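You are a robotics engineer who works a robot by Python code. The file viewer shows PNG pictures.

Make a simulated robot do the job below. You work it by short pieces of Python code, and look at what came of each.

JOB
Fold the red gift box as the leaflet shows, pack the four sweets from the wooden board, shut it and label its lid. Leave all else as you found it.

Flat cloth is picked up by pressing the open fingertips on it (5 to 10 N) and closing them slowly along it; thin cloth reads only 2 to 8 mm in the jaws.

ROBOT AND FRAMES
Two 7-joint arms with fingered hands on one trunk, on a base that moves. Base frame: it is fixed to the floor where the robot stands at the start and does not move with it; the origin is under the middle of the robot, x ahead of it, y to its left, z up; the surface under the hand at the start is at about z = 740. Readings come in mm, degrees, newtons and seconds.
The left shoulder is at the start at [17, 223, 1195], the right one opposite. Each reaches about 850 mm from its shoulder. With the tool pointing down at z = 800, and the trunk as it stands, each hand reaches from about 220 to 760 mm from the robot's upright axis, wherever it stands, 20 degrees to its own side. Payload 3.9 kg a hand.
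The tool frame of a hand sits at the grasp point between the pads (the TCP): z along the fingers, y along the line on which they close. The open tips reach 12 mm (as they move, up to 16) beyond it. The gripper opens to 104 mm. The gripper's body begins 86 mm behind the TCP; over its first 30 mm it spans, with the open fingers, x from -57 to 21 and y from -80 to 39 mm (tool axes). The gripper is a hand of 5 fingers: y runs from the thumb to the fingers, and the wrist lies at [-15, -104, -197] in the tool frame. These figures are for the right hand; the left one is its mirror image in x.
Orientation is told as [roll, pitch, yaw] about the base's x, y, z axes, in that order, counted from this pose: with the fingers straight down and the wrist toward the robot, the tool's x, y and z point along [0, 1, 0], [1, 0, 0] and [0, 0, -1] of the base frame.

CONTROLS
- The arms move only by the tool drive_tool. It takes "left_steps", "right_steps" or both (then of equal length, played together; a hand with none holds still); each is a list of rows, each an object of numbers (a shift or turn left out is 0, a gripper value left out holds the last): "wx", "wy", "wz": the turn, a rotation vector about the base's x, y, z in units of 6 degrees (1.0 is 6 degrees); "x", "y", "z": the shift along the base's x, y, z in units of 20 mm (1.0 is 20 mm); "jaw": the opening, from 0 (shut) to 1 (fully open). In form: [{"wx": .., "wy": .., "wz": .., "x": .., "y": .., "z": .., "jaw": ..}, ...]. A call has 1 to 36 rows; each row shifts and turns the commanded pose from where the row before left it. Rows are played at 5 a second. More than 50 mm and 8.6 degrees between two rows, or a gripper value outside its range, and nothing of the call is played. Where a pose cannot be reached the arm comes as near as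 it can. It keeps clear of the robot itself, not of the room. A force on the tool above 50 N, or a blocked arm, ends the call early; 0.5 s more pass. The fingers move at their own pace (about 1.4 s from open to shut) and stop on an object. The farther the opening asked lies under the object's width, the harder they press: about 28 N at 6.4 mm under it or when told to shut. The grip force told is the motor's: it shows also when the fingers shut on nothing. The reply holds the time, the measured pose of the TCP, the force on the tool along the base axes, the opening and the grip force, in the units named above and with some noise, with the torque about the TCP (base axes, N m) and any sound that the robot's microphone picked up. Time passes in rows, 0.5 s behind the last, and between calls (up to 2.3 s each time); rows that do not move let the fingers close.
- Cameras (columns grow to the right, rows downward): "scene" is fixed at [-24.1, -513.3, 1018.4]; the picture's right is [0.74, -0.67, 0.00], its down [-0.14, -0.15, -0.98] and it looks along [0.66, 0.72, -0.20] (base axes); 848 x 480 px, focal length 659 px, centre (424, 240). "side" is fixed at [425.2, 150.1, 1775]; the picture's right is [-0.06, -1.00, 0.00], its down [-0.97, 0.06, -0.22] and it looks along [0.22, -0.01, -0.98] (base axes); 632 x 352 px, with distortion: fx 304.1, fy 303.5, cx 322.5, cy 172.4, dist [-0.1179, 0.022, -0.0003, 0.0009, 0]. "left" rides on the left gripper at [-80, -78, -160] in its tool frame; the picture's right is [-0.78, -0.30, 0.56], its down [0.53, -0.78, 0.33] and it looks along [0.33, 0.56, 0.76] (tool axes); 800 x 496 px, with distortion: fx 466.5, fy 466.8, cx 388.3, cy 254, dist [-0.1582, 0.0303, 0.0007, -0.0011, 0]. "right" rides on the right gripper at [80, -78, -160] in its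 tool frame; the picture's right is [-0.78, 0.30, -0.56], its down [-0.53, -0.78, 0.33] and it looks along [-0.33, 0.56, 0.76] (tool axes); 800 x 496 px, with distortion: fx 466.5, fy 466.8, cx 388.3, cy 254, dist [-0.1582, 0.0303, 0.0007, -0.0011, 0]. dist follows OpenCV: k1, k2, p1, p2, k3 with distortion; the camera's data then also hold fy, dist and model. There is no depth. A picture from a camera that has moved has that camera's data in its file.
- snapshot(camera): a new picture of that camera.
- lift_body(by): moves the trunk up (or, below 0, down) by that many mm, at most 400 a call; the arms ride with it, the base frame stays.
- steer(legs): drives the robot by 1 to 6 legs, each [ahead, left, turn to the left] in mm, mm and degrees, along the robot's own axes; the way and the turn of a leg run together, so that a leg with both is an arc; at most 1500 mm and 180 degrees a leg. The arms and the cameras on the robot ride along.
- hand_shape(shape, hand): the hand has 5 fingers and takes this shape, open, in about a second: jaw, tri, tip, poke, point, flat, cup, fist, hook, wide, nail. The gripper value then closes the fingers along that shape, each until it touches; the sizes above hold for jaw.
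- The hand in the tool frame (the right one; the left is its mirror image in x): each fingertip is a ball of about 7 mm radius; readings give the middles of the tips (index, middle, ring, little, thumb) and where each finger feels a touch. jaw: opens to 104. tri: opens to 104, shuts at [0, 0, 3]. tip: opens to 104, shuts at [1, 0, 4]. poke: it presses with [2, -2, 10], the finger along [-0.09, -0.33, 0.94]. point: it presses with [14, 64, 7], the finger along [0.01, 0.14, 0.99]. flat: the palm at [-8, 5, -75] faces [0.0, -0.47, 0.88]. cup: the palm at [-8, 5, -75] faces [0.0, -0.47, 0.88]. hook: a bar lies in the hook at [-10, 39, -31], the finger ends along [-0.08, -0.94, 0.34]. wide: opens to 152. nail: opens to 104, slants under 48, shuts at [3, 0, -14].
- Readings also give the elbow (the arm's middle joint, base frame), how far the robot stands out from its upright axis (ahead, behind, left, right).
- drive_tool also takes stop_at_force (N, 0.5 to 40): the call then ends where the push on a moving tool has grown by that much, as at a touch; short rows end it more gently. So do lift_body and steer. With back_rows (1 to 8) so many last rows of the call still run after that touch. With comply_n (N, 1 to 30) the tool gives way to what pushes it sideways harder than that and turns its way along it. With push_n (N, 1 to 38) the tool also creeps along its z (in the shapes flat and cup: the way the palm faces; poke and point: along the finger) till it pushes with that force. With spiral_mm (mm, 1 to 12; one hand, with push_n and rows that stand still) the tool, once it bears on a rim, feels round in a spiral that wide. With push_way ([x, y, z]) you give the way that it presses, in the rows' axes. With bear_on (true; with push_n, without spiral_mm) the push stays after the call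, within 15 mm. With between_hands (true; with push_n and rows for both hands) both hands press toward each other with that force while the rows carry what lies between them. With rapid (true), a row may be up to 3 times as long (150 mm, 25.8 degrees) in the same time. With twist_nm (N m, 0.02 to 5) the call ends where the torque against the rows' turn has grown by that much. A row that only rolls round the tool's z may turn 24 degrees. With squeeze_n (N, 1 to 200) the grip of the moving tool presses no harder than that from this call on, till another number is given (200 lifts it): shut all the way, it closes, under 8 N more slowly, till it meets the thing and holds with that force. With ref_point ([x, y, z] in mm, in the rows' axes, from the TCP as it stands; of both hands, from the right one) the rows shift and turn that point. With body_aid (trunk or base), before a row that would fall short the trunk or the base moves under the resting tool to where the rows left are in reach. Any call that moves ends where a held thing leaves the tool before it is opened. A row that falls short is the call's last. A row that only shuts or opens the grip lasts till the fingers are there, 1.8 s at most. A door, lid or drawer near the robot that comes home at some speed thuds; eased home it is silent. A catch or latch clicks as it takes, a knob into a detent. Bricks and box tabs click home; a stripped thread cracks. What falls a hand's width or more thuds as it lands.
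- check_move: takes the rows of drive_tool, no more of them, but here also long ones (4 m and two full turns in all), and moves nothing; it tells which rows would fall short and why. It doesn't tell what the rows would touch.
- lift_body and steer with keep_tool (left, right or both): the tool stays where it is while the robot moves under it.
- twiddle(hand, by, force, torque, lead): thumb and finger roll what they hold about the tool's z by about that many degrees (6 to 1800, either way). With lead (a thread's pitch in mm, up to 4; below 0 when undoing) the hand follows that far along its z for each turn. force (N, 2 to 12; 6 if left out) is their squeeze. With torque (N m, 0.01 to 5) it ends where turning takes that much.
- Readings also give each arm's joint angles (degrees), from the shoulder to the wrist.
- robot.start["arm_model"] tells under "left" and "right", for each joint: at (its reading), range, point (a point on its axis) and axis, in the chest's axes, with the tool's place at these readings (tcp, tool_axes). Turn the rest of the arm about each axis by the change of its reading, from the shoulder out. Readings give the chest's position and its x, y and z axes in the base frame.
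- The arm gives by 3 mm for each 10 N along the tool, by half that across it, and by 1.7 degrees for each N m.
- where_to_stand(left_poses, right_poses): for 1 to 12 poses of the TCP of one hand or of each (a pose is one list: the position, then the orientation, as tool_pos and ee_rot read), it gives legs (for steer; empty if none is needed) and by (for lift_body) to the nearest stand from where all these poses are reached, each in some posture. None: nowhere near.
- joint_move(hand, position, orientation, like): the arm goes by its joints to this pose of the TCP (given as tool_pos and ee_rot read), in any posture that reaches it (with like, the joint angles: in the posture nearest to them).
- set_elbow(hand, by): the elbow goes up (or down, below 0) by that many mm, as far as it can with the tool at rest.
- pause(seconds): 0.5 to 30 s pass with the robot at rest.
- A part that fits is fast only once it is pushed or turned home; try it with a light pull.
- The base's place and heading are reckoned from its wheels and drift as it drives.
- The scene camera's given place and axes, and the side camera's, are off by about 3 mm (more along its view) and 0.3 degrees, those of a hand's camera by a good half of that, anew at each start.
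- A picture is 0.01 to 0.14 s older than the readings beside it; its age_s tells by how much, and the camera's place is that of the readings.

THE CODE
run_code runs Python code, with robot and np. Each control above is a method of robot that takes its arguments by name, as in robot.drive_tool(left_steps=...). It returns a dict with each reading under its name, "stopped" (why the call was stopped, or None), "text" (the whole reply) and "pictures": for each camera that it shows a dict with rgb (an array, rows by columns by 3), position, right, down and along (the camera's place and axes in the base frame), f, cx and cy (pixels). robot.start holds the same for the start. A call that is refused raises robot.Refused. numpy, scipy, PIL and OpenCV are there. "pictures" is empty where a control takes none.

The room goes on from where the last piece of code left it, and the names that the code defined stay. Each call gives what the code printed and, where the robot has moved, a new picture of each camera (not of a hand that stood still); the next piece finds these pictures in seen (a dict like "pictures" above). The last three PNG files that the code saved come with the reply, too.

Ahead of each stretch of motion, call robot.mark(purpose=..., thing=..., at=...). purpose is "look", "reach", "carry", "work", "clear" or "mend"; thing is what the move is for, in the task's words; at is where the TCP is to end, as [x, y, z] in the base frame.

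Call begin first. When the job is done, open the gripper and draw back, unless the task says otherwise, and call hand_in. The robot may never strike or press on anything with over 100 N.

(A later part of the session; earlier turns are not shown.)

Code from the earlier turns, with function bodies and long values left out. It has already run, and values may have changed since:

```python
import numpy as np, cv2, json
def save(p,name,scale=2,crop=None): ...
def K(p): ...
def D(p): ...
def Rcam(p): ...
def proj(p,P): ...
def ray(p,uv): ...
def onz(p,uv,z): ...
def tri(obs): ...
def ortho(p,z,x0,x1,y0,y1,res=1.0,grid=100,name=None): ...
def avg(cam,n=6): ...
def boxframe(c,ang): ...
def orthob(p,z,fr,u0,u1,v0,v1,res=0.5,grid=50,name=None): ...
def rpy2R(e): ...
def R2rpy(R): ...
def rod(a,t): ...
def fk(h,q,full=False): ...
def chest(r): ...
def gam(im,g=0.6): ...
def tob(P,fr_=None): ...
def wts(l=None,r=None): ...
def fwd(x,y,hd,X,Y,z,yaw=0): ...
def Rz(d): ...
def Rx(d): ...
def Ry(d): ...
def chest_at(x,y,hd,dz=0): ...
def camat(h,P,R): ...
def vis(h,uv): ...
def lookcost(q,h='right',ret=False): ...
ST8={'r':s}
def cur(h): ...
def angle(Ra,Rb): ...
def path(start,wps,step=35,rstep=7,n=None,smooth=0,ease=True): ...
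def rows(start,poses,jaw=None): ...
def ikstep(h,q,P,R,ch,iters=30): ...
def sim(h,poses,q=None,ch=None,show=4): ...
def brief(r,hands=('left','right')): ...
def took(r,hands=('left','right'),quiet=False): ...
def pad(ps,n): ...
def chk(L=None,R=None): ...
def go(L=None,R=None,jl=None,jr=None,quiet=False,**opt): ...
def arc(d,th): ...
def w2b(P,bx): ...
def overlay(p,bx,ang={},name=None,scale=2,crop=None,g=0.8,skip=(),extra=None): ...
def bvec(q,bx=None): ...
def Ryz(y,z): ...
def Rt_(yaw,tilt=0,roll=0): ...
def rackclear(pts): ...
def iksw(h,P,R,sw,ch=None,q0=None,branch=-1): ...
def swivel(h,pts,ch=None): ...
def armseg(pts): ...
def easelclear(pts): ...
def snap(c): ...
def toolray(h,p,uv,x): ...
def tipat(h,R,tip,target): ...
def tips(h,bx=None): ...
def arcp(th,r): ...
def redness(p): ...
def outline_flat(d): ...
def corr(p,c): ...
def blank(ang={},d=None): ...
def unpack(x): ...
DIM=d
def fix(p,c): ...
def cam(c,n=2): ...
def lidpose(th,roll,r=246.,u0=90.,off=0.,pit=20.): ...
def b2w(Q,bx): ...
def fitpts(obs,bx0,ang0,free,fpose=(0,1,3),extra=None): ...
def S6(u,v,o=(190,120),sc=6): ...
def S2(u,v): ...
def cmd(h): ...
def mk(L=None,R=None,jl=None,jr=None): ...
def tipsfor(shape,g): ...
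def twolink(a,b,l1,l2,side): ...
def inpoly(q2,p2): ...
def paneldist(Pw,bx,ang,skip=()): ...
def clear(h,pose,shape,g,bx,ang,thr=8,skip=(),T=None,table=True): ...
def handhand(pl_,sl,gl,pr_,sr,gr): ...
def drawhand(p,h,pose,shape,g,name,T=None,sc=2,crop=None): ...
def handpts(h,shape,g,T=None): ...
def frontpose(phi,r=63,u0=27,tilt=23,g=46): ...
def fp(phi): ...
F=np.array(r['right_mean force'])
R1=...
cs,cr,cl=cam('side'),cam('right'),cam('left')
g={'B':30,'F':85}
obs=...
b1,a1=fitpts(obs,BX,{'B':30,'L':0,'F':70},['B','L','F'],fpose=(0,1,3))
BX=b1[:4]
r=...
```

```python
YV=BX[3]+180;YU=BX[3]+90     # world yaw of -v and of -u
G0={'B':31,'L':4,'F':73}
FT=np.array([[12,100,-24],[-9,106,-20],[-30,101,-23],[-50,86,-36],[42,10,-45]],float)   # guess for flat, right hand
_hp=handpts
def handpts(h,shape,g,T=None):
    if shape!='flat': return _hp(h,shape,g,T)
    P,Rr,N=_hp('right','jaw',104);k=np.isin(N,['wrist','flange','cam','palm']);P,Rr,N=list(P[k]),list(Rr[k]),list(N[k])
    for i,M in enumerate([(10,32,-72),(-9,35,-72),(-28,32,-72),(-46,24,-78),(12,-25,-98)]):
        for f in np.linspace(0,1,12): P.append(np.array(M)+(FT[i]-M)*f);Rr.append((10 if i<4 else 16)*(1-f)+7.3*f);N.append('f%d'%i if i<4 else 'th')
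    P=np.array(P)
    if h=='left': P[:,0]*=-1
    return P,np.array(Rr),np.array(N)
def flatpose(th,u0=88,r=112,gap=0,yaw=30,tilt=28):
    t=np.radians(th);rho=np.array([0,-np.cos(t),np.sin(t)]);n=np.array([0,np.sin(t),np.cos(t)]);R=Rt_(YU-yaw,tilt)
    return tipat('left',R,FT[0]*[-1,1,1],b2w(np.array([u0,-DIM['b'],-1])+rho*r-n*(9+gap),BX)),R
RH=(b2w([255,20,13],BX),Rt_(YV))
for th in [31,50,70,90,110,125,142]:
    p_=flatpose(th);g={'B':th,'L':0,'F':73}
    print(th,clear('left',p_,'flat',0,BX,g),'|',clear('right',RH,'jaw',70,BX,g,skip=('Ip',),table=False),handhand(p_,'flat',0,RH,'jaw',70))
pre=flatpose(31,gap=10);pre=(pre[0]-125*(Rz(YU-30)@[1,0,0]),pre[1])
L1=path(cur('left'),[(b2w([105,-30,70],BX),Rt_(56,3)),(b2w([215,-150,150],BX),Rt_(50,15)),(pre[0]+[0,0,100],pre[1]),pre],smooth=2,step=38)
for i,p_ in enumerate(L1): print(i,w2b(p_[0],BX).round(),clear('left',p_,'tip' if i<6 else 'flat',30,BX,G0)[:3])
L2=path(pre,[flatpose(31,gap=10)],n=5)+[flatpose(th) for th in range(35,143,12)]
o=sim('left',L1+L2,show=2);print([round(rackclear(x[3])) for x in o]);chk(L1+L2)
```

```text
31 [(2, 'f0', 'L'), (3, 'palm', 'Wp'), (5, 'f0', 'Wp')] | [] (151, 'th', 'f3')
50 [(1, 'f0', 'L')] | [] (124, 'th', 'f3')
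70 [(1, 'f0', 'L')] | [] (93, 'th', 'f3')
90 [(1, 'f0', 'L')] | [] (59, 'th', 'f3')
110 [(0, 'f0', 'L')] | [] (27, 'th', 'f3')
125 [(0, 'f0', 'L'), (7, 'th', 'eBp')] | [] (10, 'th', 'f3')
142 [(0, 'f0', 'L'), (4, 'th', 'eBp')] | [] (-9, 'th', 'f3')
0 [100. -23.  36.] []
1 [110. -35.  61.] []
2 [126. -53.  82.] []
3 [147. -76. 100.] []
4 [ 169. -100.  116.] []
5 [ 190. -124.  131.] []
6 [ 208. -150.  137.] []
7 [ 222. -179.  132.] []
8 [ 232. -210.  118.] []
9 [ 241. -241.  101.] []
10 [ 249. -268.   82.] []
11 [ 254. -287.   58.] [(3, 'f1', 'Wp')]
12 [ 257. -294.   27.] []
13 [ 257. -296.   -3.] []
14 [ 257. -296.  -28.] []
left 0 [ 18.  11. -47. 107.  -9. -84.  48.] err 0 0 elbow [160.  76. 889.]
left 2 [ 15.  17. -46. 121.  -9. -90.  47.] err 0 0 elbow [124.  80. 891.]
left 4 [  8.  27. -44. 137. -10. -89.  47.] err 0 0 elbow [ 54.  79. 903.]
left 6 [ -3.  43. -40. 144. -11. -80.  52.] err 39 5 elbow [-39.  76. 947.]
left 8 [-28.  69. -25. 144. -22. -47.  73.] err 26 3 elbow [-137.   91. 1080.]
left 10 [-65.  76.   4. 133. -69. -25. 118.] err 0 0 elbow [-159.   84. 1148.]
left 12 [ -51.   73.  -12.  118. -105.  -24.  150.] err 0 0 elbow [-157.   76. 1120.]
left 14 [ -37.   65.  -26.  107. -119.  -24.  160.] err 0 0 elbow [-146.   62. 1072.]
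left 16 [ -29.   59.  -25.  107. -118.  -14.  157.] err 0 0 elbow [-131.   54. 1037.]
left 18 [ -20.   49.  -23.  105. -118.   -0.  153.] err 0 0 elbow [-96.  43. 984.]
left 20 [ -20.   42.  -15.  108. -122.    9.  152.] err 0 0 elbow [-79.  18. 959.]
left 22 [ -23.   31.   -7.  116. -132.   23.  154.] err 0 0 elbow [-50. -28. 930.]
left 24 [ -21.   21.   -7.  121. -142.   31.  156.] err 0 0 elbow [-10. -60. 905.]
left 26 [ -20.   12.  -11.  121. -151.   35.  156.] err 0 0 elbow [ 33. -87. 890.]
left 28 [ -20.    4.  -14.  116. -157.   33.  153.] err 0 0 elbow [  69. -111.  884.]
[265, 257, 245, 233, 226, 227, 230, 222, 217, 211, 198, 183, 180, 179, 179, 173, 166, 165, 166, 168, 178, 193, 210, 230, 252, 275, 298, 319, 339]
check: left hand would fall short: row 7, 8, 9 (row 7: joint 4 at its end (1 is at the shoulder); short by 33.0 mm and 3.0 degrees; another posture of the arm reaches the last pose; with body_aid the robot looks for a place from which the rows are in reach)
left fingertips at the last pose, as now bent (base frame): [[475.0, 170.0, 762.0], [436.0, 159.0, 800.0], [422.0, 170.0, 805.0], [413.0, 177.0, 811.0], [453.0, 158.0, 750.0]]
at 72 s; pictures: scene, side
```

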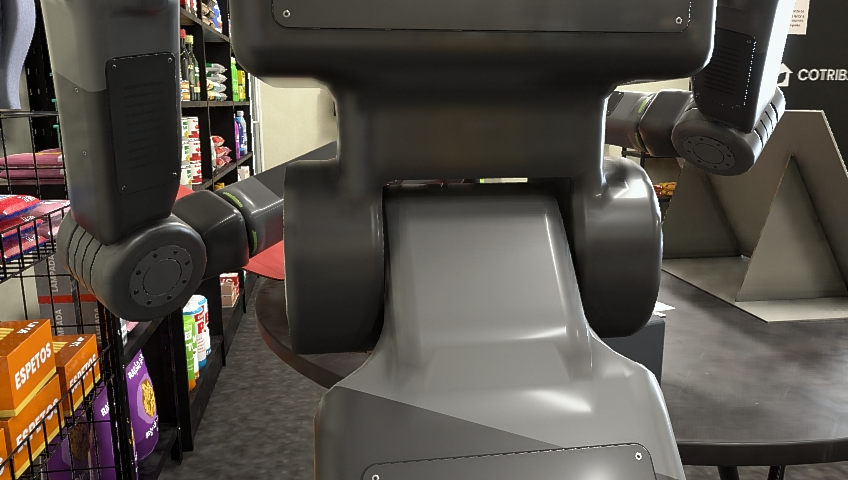

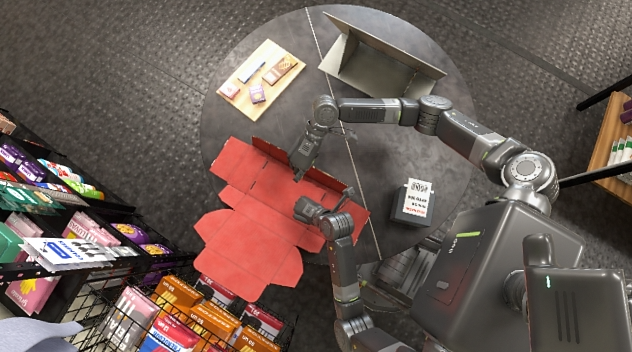

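```python
RH=(b2w([255,35,13],BX),Rt_(YV))
fl=lambda th,**k: flatpose(th,yaw=45,**k)
for th in [31,50,90,125,142]:
    p_=fl(th);g={'B':th,'L':0,'F':73}
    print(th,w2b(p_[0],BX).round(),clear('left',p_,'flat',0,BX,g),'|',clear('right',RH,'jaw',55,BX,g,skip=('Ip',),table=False),handhand(p_,'flat',0,RH,'jaw',55))
RFL=fl(31)[1];pre=(b2w([212,-275,-25],BX),RFL)
L1=path(cur('left'),[(b2w([105,-25,50],BX),Rt_(56,3)),(b2w([205,-105,62],BX),Rt_(45,12)),(b2w([232,-200,40],BX),Rt_(25,22)),(b2w([228,-255,-15],BX),RFL),pre],smooth=2,step=36)
for i,p_ in enumerate(L1): print(i,w2b(p_[0],BX).round(),clear('left',p_,'tip',10,BX,G0,thr=12)[:3])
print(clear('left',pre,'flat',0,BX,G0,thr=20),clear('left',pre,'jaw',104,BX,G0,thr=20))
L2=path(pre,[fl(31,gap=10)],n=4)+[fl(th) for th in range(35,143,12)]
o=sim('left',L1+L2,show=2);print([round(rackclear(x[3])) for x in o])
R1=path(cur('right'),[(b2w([60,90,115],BX),Rt_(YV,8)),(b2w([235,55,115],BX),Rt_(YV,3)),(RH[0]+[0,0,35],RH[1])],n=len(L1),smooth=2)
for i,(p_,q_) in enumerate(zip(R1,L1)): print(i,clear('right',p_,'nail',46,BX,G0,thr=12)[:3],handhand(q_,'tip',10,p_,'nail',46))
o=sim('right',R1,show=4);print([round(easelclear(x[3])) for x in o]);chk(L1+L2,R1)
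```

```text
31 [ 134. -242.  -19.] [(2, 'f0', 'L'), (7, 'f1', 'L')] | [] (184, 'f0', 'f3')
50 [ 134. -221.   11.] [(1, 'f0', 'L')] | [] (165, 'th', 'f3')
90 [ 134. -151.   43.] [(1, 'f0', 'L')] | [] (100, 'th', 'f3')
125 [134. -85.  28.] [(0, 'f0', 'L'), (8, 'f1', 'L')] | [] (41, 'th', 'f3')
142 [134. -59.   7.] [(0, 'f0', 'L'), (5, 'f1', 'L'), (7, 'th', 'eBp')] | [] (27, 'th', 'f3')
0 [104. -24.  31.] []
1 [121. -37.  45.] []
2 [144. -56.  53.] []
3 [170. -78.  57.] []
4 [ 192. -102.   58.] []
5 [ 208. -128.   56.] []
6 [ 219. -156.   49.] [(9, 'f3', 'Wp')]
7 [ 226. -184.   40.] [(5, 'f3', 'Wp'), (6, 'f2', 'Wp')]
8 [ 229. -211.   24.] []
9 [ 227. -236.    5.] []
10 [ 221. -258.  -13.] []
11 [ 212. -275.  -25.] []
[] []
left 0 [ 17.  11. -48. 107. -10. -83.  49.] err 0 0 elbow [154.  73. 888.]
left 2 [ 11.  20. -48. 121. -11. -82.  48.] err 0 0 elbow [ 92.  70. 890.]
left 4 [  1.  35. -48. 133. -14. -71.  50.] err 0 0 elbow [ -0.  66. 919.]
left 6 [-11.  55. -43. 134. -17. -44.  58.] err 0 0 elbow [-92.  83. 999.]
left 8 [-27.  63. -26. 124. -34. -12.  72.] err 0 0 elbow [-132.   71. 1051.]
left 10 [-32.  53. -11. 106. -40.  19.  70.] err 0 0 elbow [-127.   29. 1019.]
left 12 [-26.  52. -13. 100. -41.  23.  71.] err 0 0 elbow [-115.   41. 1007.]
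left 14 [-11.  53. -25.  95. -44.  20.  78.] err 0 0 elbow [-86.  81. 992.]
left 16 [ -6.  55. -30.  98. -45.  16.  83.] err 0 0 elbow [ -83.   99. 1000.]
left 18 [  2.  61. -42. 107. -48.   5.  92.] err 0 0 elbow [ -85.  130. 1029.]
left 20 [ 22.  64. -67. 113. -45.  -8.  96.] err 0 0 elbow [ -63.  173. 1051.]
left 22 [ 33.  59. -80. 114. -37. -17.  89.] err 0 0 elbow [ -30.  195. 1042.]
left 24 [ 34.  52. -84. 111. -35. -22.  86.] err 0 0 elbow [   4.  197. 1014.]
[265, 255, 243, 237, 239, 233, 222, 211, 196, 167, 133, 113, 110, 109, 108, 109, 113, 117, 122, 124, 120, 115, 114, 110, 109]
0 [] (45, 'palm', 'f0')
1 [] (50, 'palm', 'f0')
2 [] (64, 'palm', 'f0')
3 [] (79, 'palm', 'f0')
4 [] (96, 'palm', 'f0')
5 [] (115, 'palm', 'f0')
6 [] (137, 'f0', 'f0')
7 [] (161, 'f0', 'f0')
8 [] (184, 'f0', 'f0')
9 [] (205, 'f0', 'f0')
10 [] (222, 'f0', 'f0')
11 [] (234, 'f0', 'f0')
right 0 [ 46.  30. -47.  82.  89. -70. -59.] err 0 0 elbow [ 755. -191.  995.]
right 4 [ 40.  38. -50. 106.  82. -69. -43.] err 0 0 elbow [ 768. -244.  994.]
right 8 [ 33.  41. -55. 124.  68. -68. -28.] err 0 0 elbow [ 761. -278.  980.]
right 11 [ 28.  37. -61. 121.  58. -65. -27.] err 0 0 elbow [ 739. -280.  957.]
[122, 112, 104, 101, 100, 101, 104, 109, 117, 126, 136, 144]
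check: every row is in reach
left fingertips at the last pose, as now bent (base frame): [[472.0, 186.0, 762.0], [432.0, 185.0, 800.0], [421.0, 199.0, 806.0], [415.0, 209.0, 811.0], [448.0, 180.0, 750.0]]
right fingertips at the last pose, as now bent (base frame): [[463.0, 39.0, 804.0], [497.0, 30.0, 837.0], [508.0, 42.0, 845.0], [516.0, 50.0, 852.0], [515.0, 7.0, 805.0]]
at 72 s; pictures: scene, side
```

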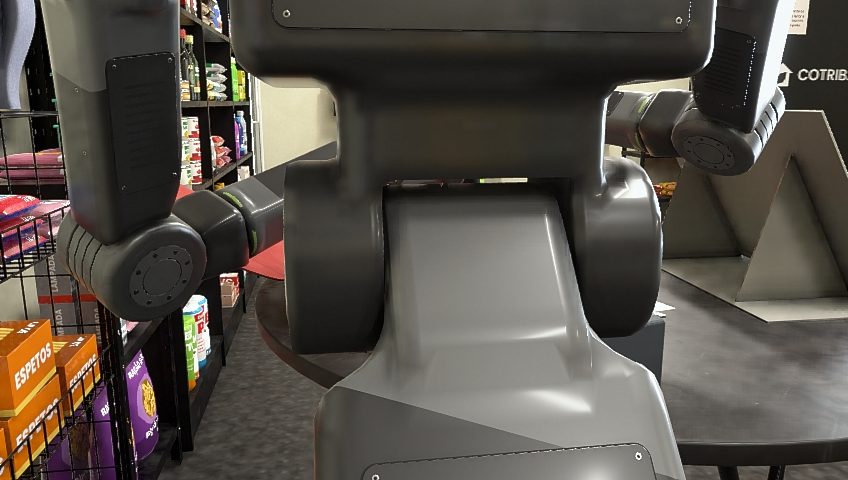

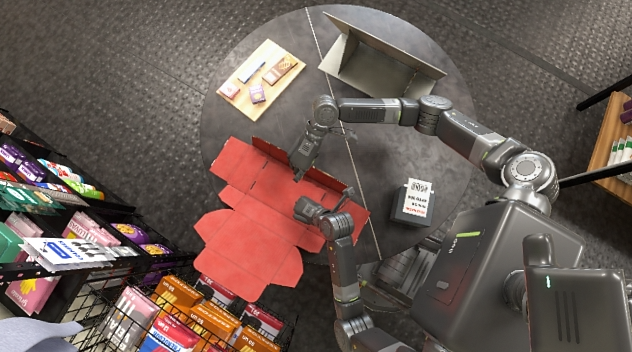

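```python
L1=path(cur('left'),[(b2w([105,-25,50],BX),Rt_(56,3)),(b2w([212,-105,62],BX),Rt_(45,12)),(b2w([242,-200,38],BX),Rt_(25,22)),(b2w([232,-255,-15],BX),RFL),pre],smooth=2,step=36)
R1=path(cur('right'),[(b2w([60,80,115],BX),Rt_(YV,8)),(b2w([235,50,110],BX),Rt_(YV,3)),(RH[0]+[0,0,25],RH[1])],n=len(L1),smooth=2)
robot.mark(purpose="reach",thing="back wall of the red gift box",at=list(pre[0]))
r=go(L1,R1)
r=took(robot.hand_shape(shape='flat',hand='left'),quiet=True)
r=took(robot.hand_shape(shape='jaw',hand='right'),quiet=True)
R1=path(cur('right'),[(RH[0]+[0,0,1],RH[1])],n=4)
r=go(None,R1,jr=0.53,quiet=True)
r=took(robot.drive_tool(right_steps=[{}]*4,push_n=20,bear_on=True));print(r['left_fingertips'],tips('left'),tips('right'))
cs,cl=cam('side'),cam('left');overlay(cl,BX,G0,name='l.png');overlay(cs,BX,G0,name='a.png',scale=6,crop=(190,120,390,320))
```

```text
t 75.8 stopped None
  left [248.7, 222.8, 711.5] [0.3, -27.6, 12.8] F [-0.5, 1.0, -1.0] gap 8.1 gf 0.2 q [-30.0, 51.0, -10.0, 101.0, -44.0, 23.0, 72.0]
  right [489.8, 23.5, 782.1] [0.1, 0.2, 147.8] F [-0.3, 0.3, 0.6] gap 46.0 gf 0.0 q [28.0, 38.0, -62.0, 120.0, 58.0, -63.0, -28.0]
  > left joints allow a turn about the tool's z of: [220.0, -180.0]
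  > right joints allow a turn about the tool's z of: [100.0, -220.0]
  > stops so far: 1
t 80.5 stopped None
  left [249.1, 222.3, 711.9] [0.4, -27.4, 12.9] F [0.5, 0.5, -0.5] gap 0.0 gf 0.1 q [-29.0, 51.0, -10.0, 101.0, -44.0, 23.0, 72.0]
  right [489.3, 24.2, 753.7] [-0.1, -1.5, 147.7] F [3.3, -4.4, 21.3] gap 55.5 gf 0.1 q [26.0, 38.0, -63.0, 115.0, 58.0, -58.0, -33.0]
  > left_mean force: [-0.22, 0.0, 0.03]
  > right_mean force: [1.78, -2.91, 15.87]
  > right_still pressing with: 20
  > right_touch: [[10.1, 36.4, 12.3], [-8.0, 34.1, 12.1], -, -, [-1.5, -38.0, 10.4]]
  > right joints allow a turn about the tool's z of: [90.0, -220.0]
  > stops so far: 1
[[-12.2, 95.9, -23.8], [10.8, 106.2, -18.4], [32.5, 97.7, -24.5], [55.3, 76.3, -36.0], [-41.3, 57.2, -47.5]] [[ 170.9 -213.6   34.9]
 [ 146.5 -221.7   35. ]
 [ 138.6 -244.4   36.6]
 [ 139.8 -277.7   37.1]
 [ 223.6 -224.7   37.9]] [[260.1  -0.5   8.1]
 [242.8   0.4   8.5]
 [227.2  -0.8  12. ]
 [212.2  -2.1  24.3]
 [253.9  70.9   7.9]]
at 80 s; pictures: scene, right, left, side, l.png, a.png
```

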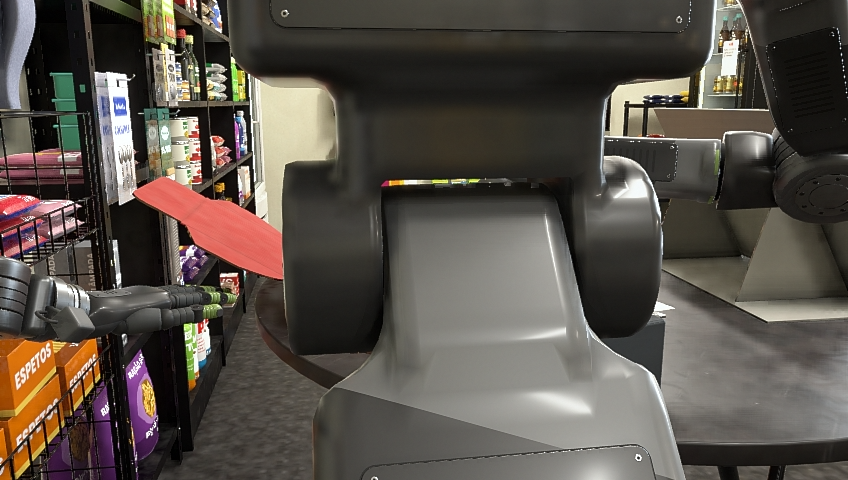

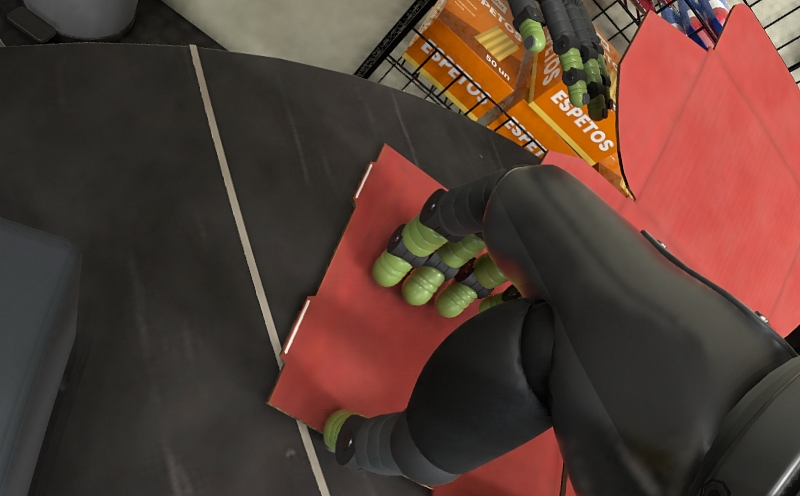

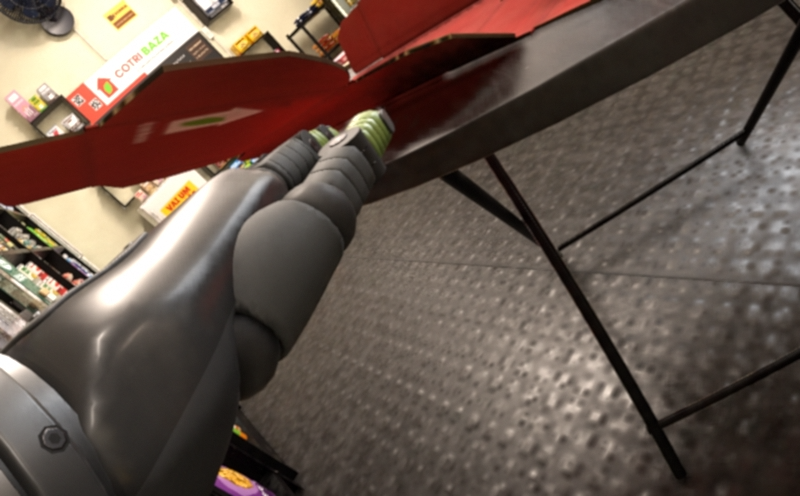

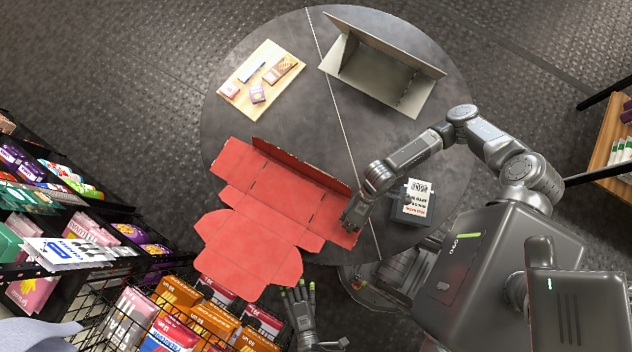

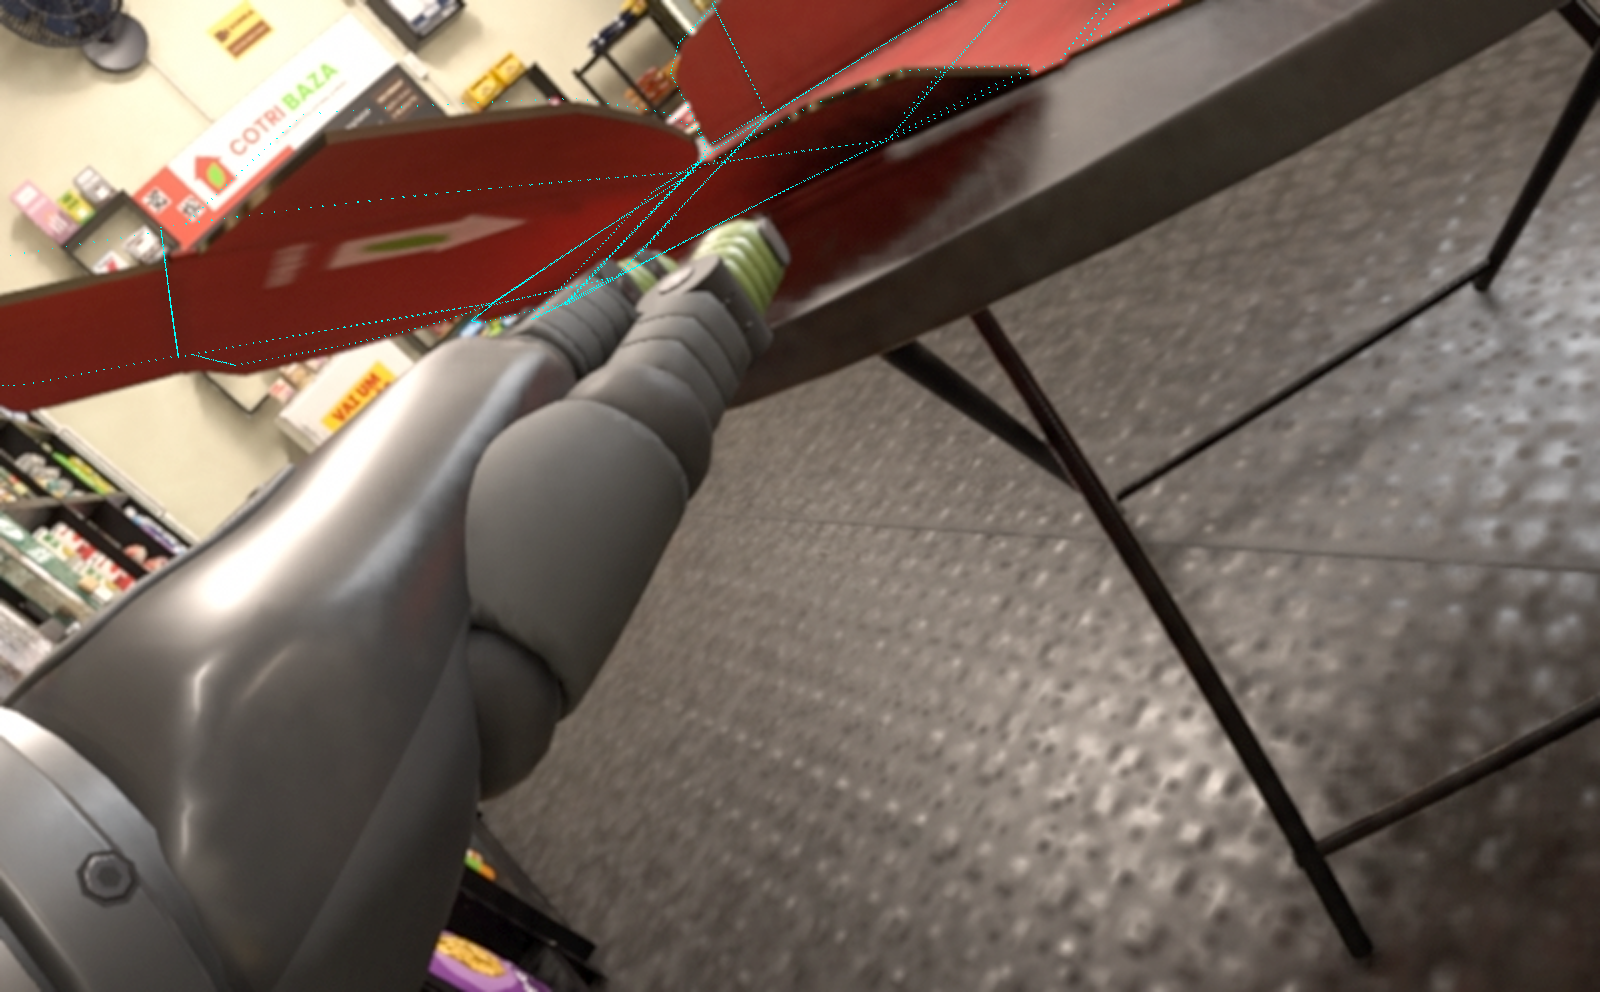

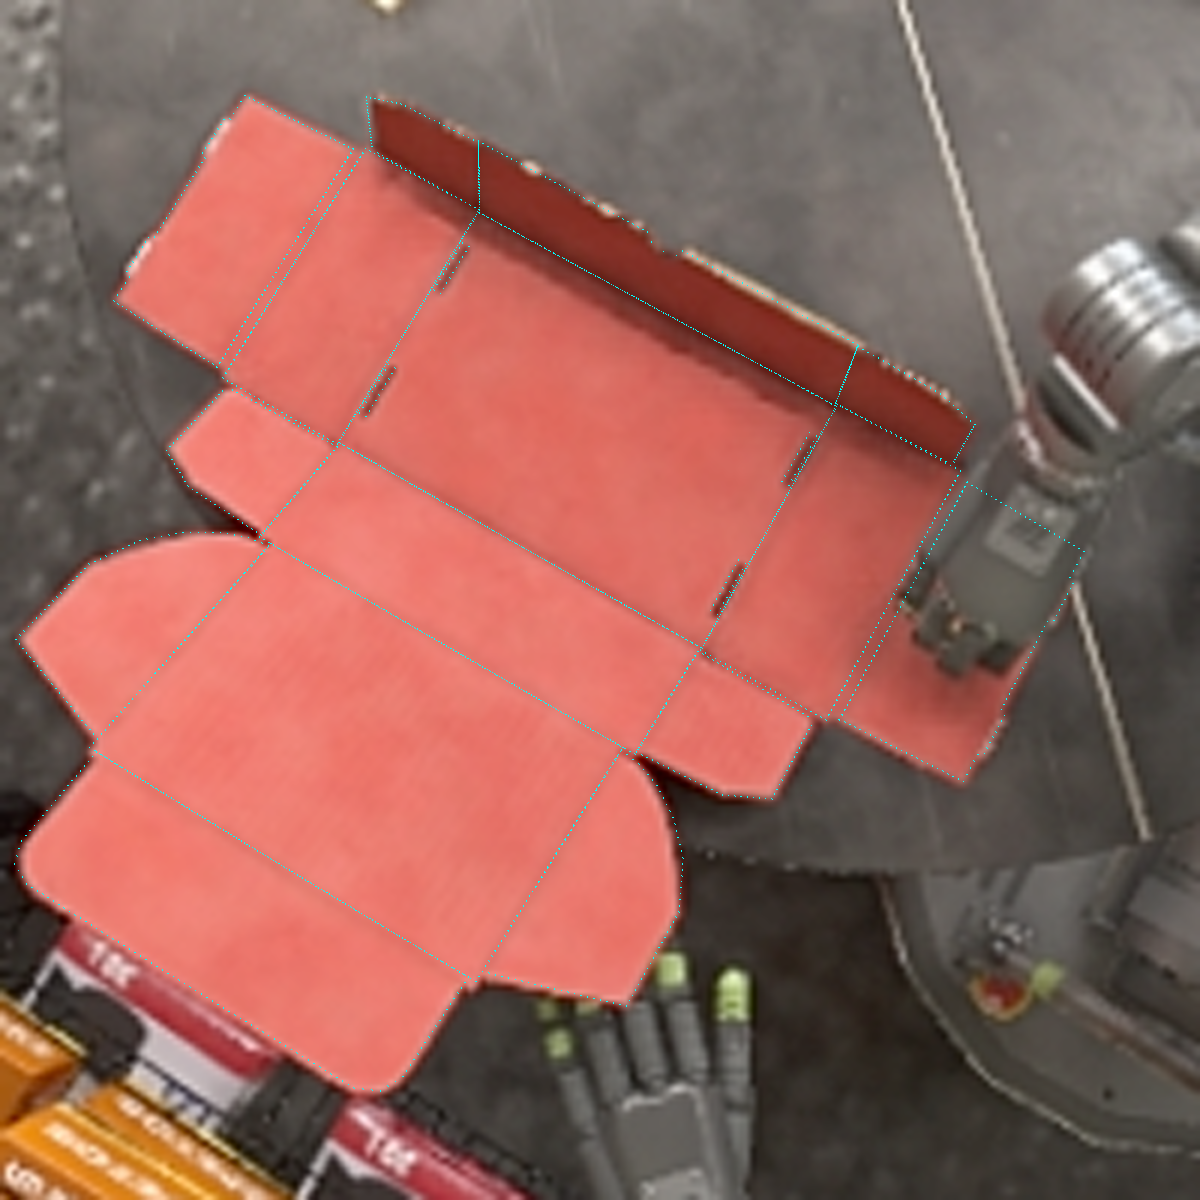

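```python
FT=np.array(ST8['r']['left_fingertips'])*[-1,1,1]
fl=lambda th,**k: flatpose(th,yaw=45,**k)
for th in [31,90,125,142]:
    p_=fl(th);g={'B':th,'L':0,'F':73}
    print(th,clear('left',p_,'flat',0,BX,g),handhand(p_,'flat',0,cur('right'),'jaw',55))
L2=path(cur('left'),[fl(31,gap=5)],n=4)+[fl(th) for th in [36,44,54,65,76,87,98,109,119,128,135,140]]
robot.mark(purpose="work",thing="back wall of the red gift box",at=list(L2[-1][0]))
r=go(L2+[L2[-1]]*3);F=np.array(r['left_mean force']);print('force u,v,w',w2b(F+b2w([0,0,0],BX),BX).round(2),tips('left'))
cs,cr,cl=cam('side'),cam('right'),cam('left');g={'B':136,'L':12,'F':73}
overlay(cr,BX,g,name='r.png');overlay(cl,BX,g,name='l.png');overlay(cs,BX,g,name='a.png',scale=6,crop=(190,120,390,320))
```

```text
31 [(2, 'f0', 'L'), (5, 'th', 'Wp'), (6, 'f1', 'L'), (8, 'f0', 'Wp')] (167, 'th', 'f3')
90 [(1, 'f0', 'L')] (98, 'th', 'f3')
125 [(0, 'f0', 'L'), (7, 'f1', 'L')] (56, 'th', 'f3')
142 [(0, 'f0', 'L'), (5, 'f1', 'L')] (36, 'th', 'f3')
t 84.8 stopped None
  left [473.7, 176.2, 758.2] [-0.4, -28.3, 12.9] F [-0.6, 0.3, 0.5] gap 0.0 gf 0.1 q [36.0, 49.0, -86.0, 110.0, -36.0, -24.0, 87.0]
  > left_mean force: [-1.91, 0.87, 0.92]
  > left_touch: [[-14.8, 98.3, -20.7], -, -, -, -]
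  > right_mean force: [3.84, -5.58, 20.82]
  > right_still pressing with: 20
  > right_touch: [[8.6, 37.6, 12.2], [-8.0, 34.4, 12.2], -, -, [-4.2, -37.9, 10.7]]
  > left joints allow a turn about the tool's z of: [280.0, -150.0]
  > stops so far: 1
force u,v,w [ 0.28 -2.08  0.92] [[ 90.6   0.3  85. ]
 [ 66.1  -8.   82.5]
 [ 58.1 -30.7  83.7]
 [ 59.1 -64.   83.5]
 [143.2 -11.5  85.2]]
at 85 s; pictures: scene, left, side, r.png, l.png, a.png
```

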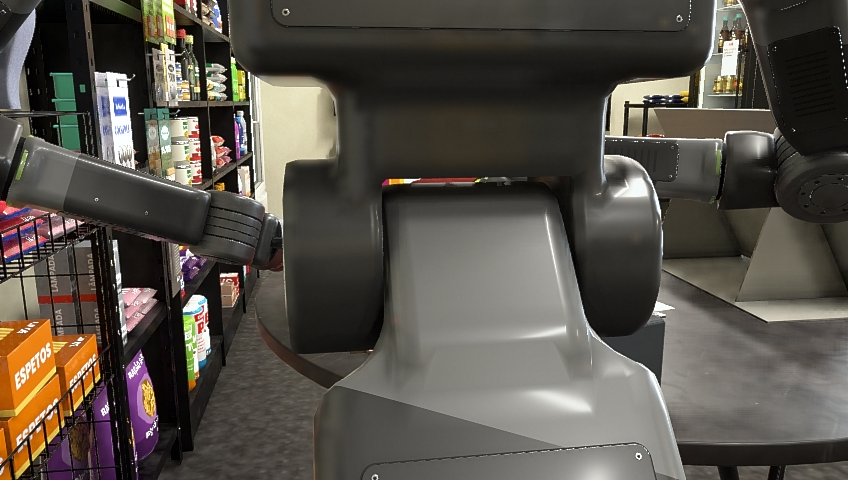

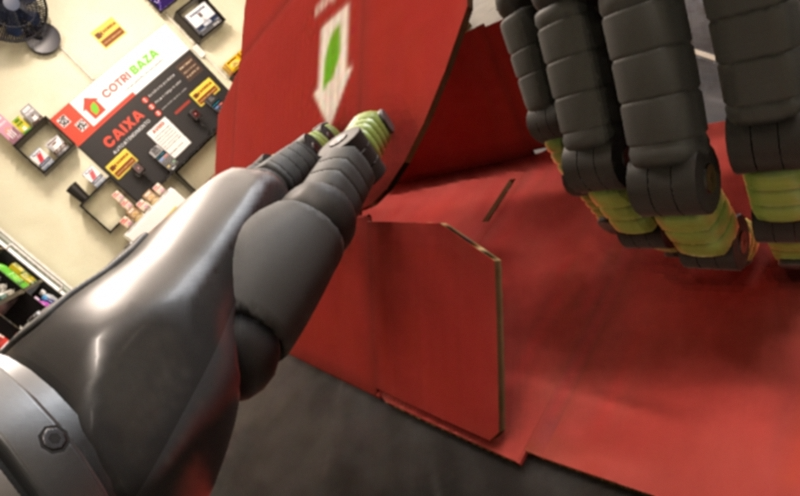

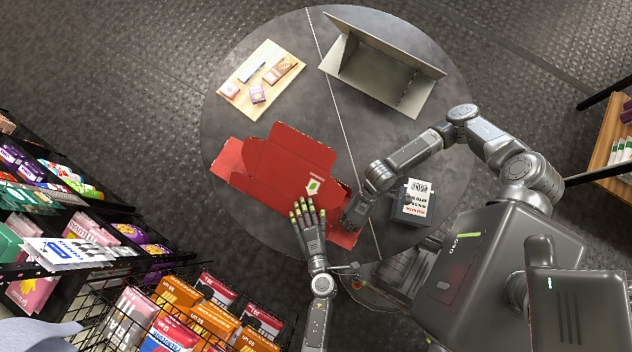

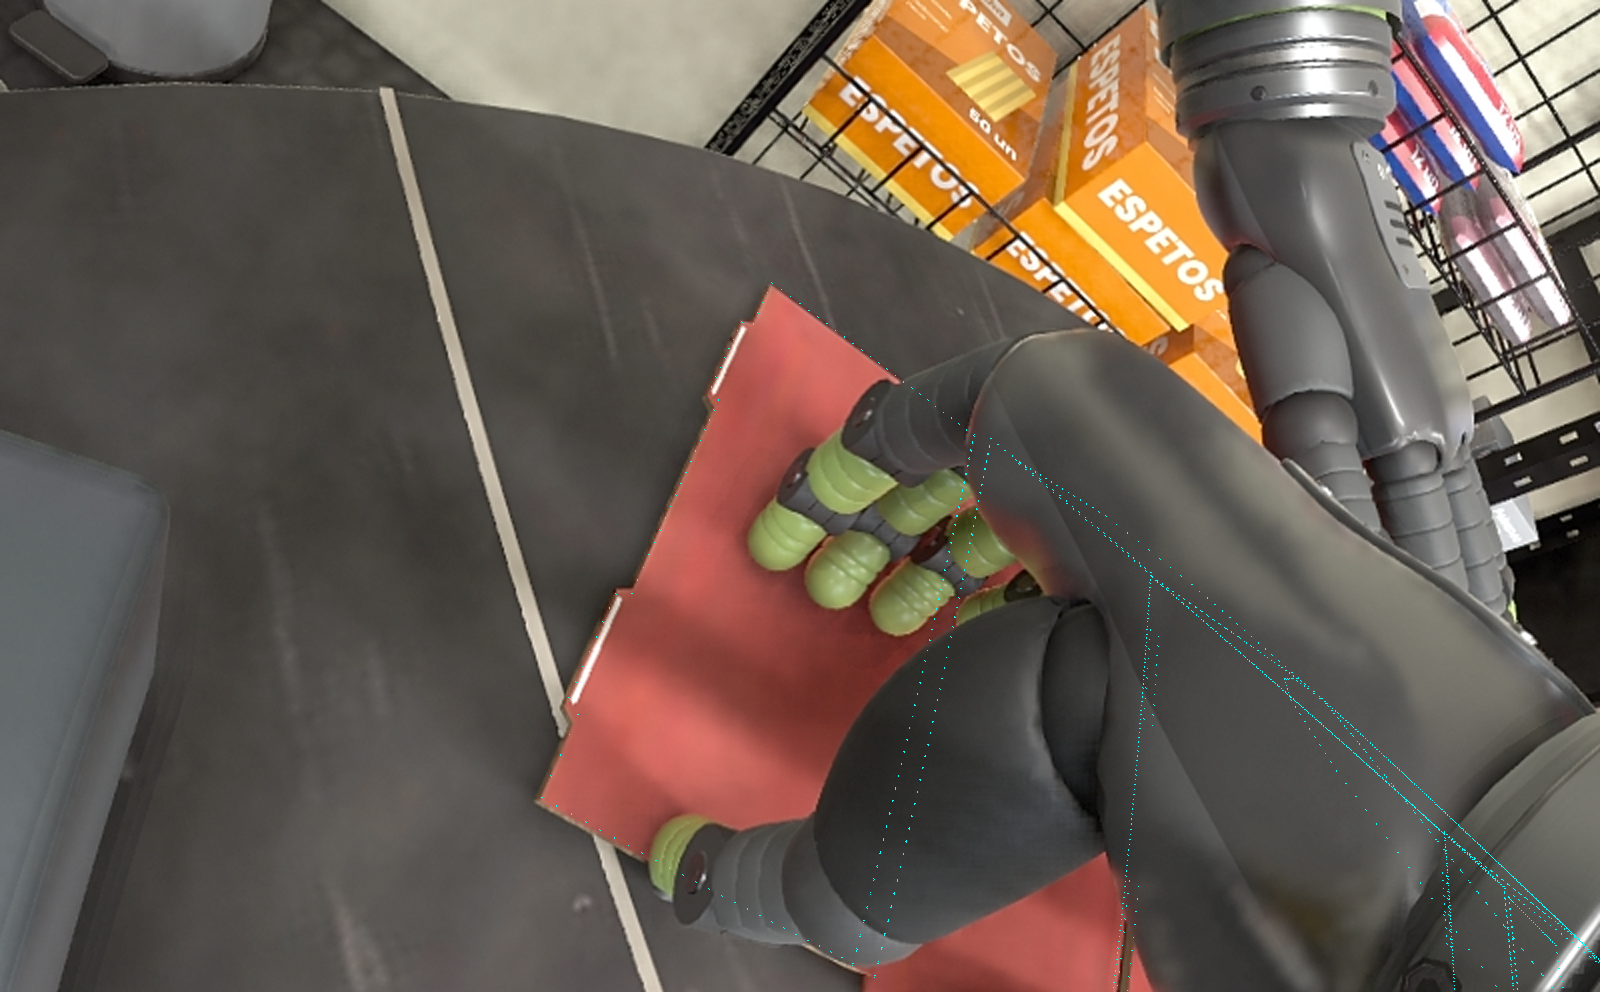

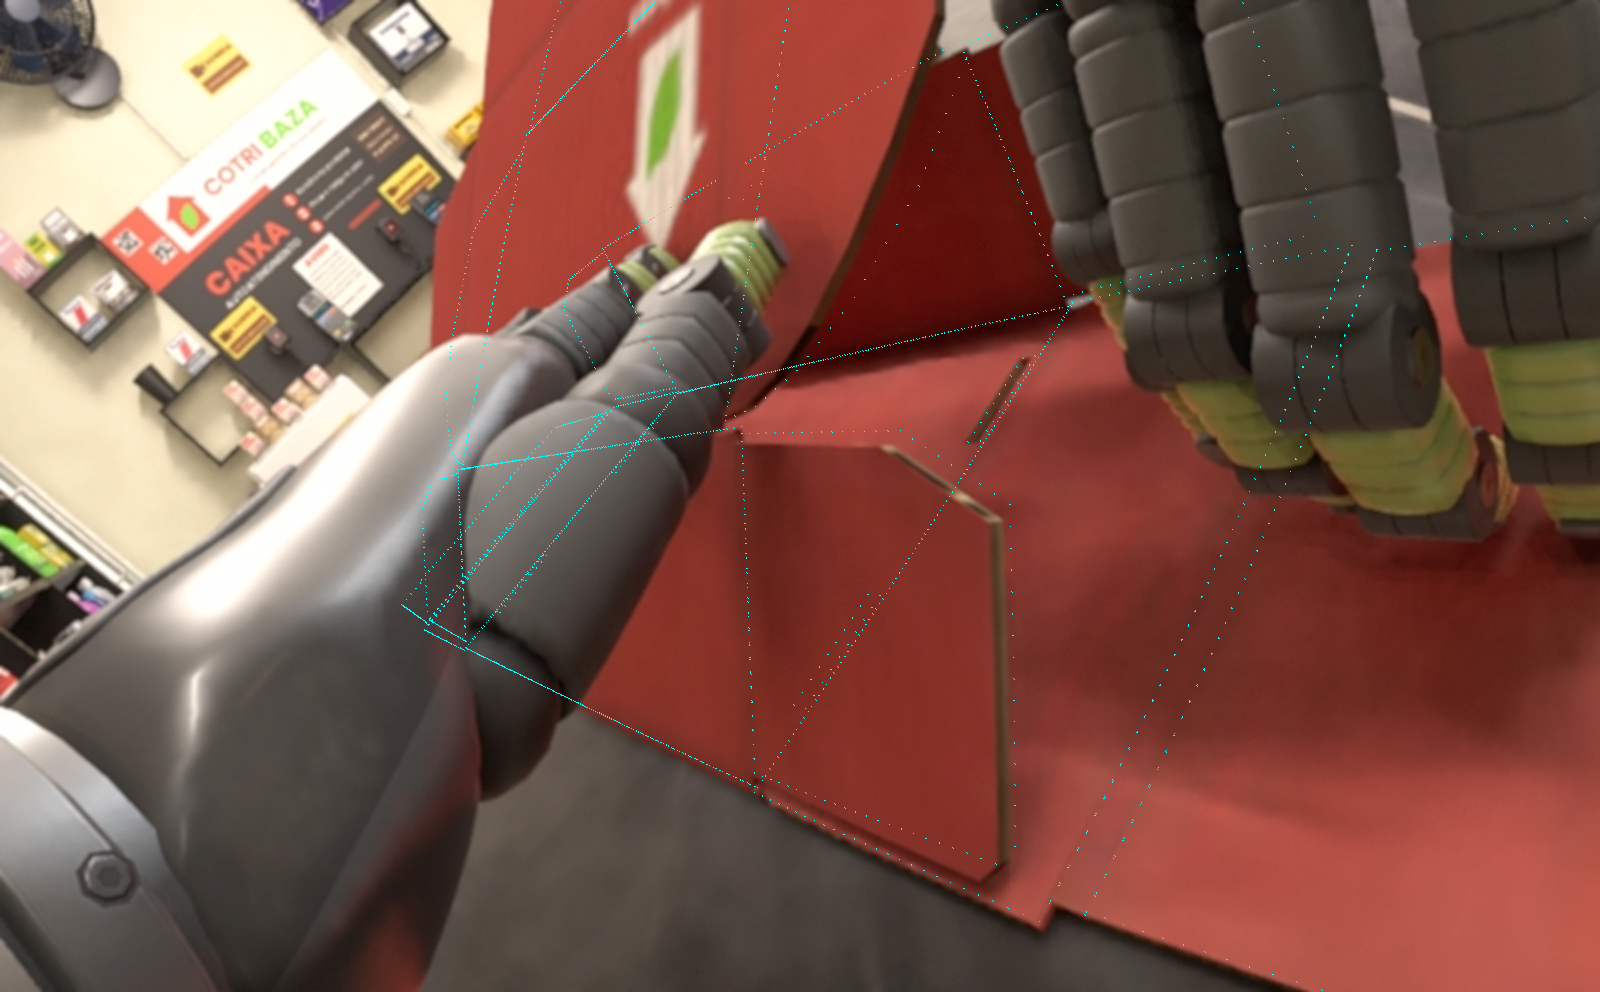

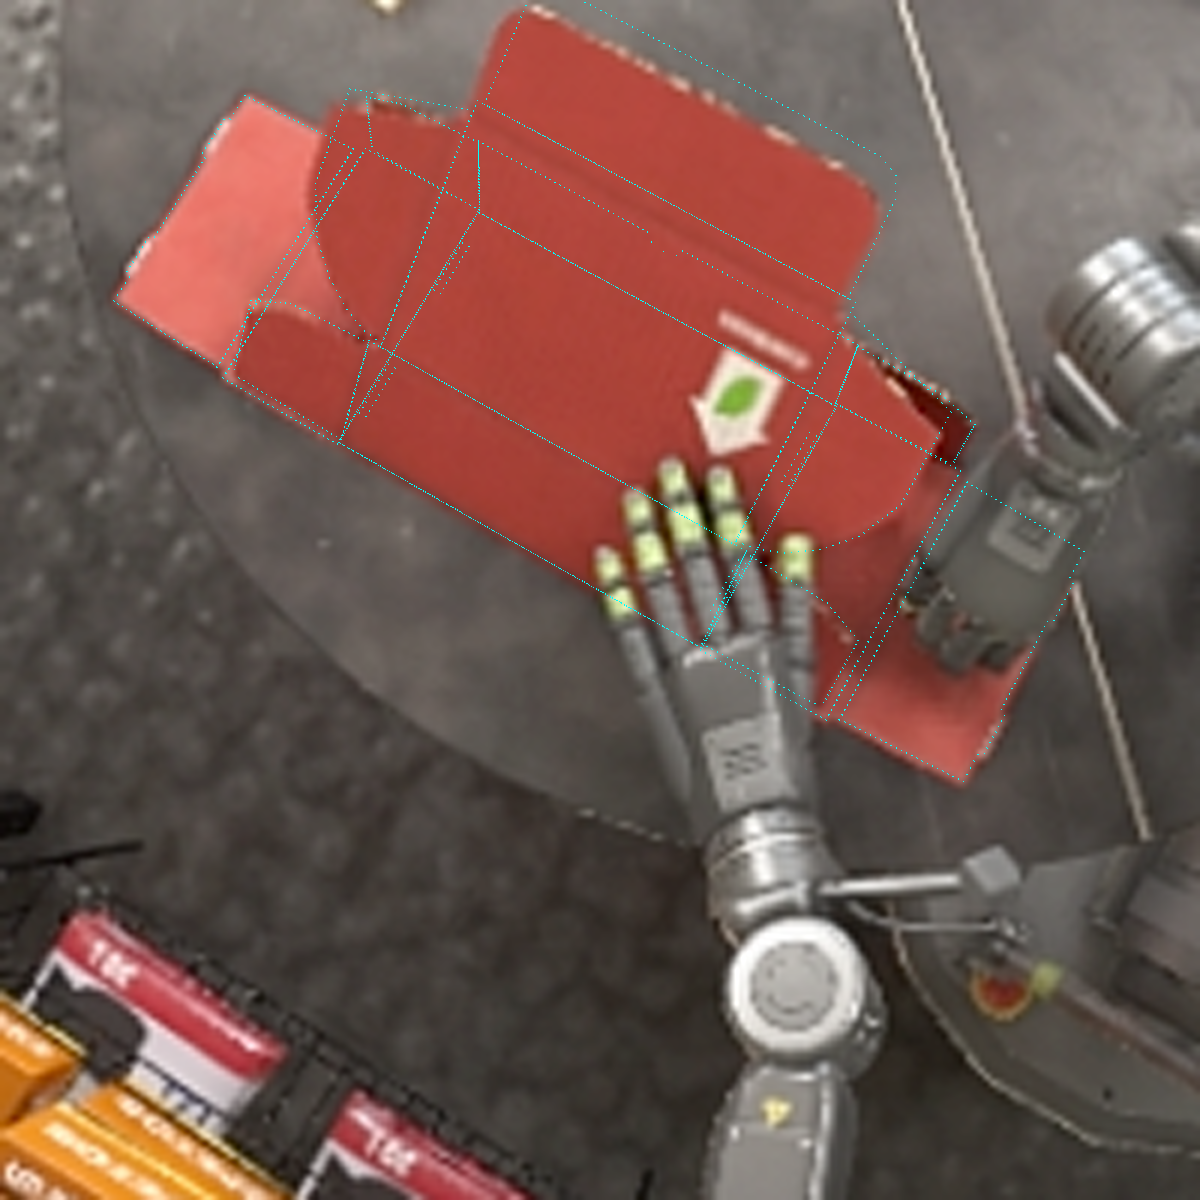

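```python
L2=[fl(th) for th in [143,145.5,147]]
r=go(L2+[L2[-1]]*5);F=np.array(r['left_mean force']);print('force u,v,w',w2b(F+b2w([0,0,0],BX),BX).round(2))
cl=cam('left');g={'B':140,'L':10,'F':73};overlay(cl,BX,g,name='l.png')
robot.mark(purpose="clear",thing="back wall of the red gift box",at=list(fl(55,gap=10)[0]))
L2=[fl(th) for th in [141,130,116,101,87,75,65]]+[fl(55,gap=6),fl(50,gap=14,u0=100)]
r=go(L2+[L2[-1]]*2,quiet=False)
cs,cr,cl=cam('side'),cam('right'),cam('left');g={'B':62,'L':2,'F':73}
overlay(cl,BX,g,name='r.png');overlay(cs,BX,g,name='a.png',scale=6,crop=(190,120,390,320))
```

```text
t 87.0 stopped None
  left [484.4, 174.5, 748.1] [0.1, -28.7, 12.6] F [0.0, -0.8, 4.9] gap 96.1 gf 0.1 q [34.0, 46.0, -85.0, 106.0, -38.0, -23.0, 87.0]
  > left_mean force: [-1.78, -0.06, 5.27]
  > left_touch: [[-14.0, 95.8, -20.6], -, -, -, -]
  > right_mean force: [2.84, -5.23, 19.94]
  > right_still pressing with: 20
  > right_touch: [[9.6, 36.7, 11.6], [-6.9, 33.7, 11.7], -, -, [-3.7, -38.4, 11.1]]
  > left joints allow a turn about the tool's z of: [280.0, -160.0]
  > stops so far: 1
force u,v,w [ 1.   -1.47  5.27]
t 89.5 stopped None
  left [323.5, 258.8, 741.4] [0.3, -27.1, 12.5] F [-0.4, -0.5, -0.3] gap 0.0 gf 0.0 q [-8.0, 57.0, -30.0, 103.0, -56.0, 12.0, 94.0]
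  > left_mean force: [-0.33, -0.04, -0.12]
  > right_mean force: [2.79, -6.07, 19.32]
  > right_still pressing with: 20
  > right_touch: [[10.0, 35.7, 10.7], [-8.0, 33.7, 10.7], -, -, [-4.1, -38.7, 10.7]]
  > left joints allow a turn about the tool's z of: [240.0, -190.0]
  > stops so far: 1
at 89 s; pictures: scene, left, side, l.png, r.png, a.png
```

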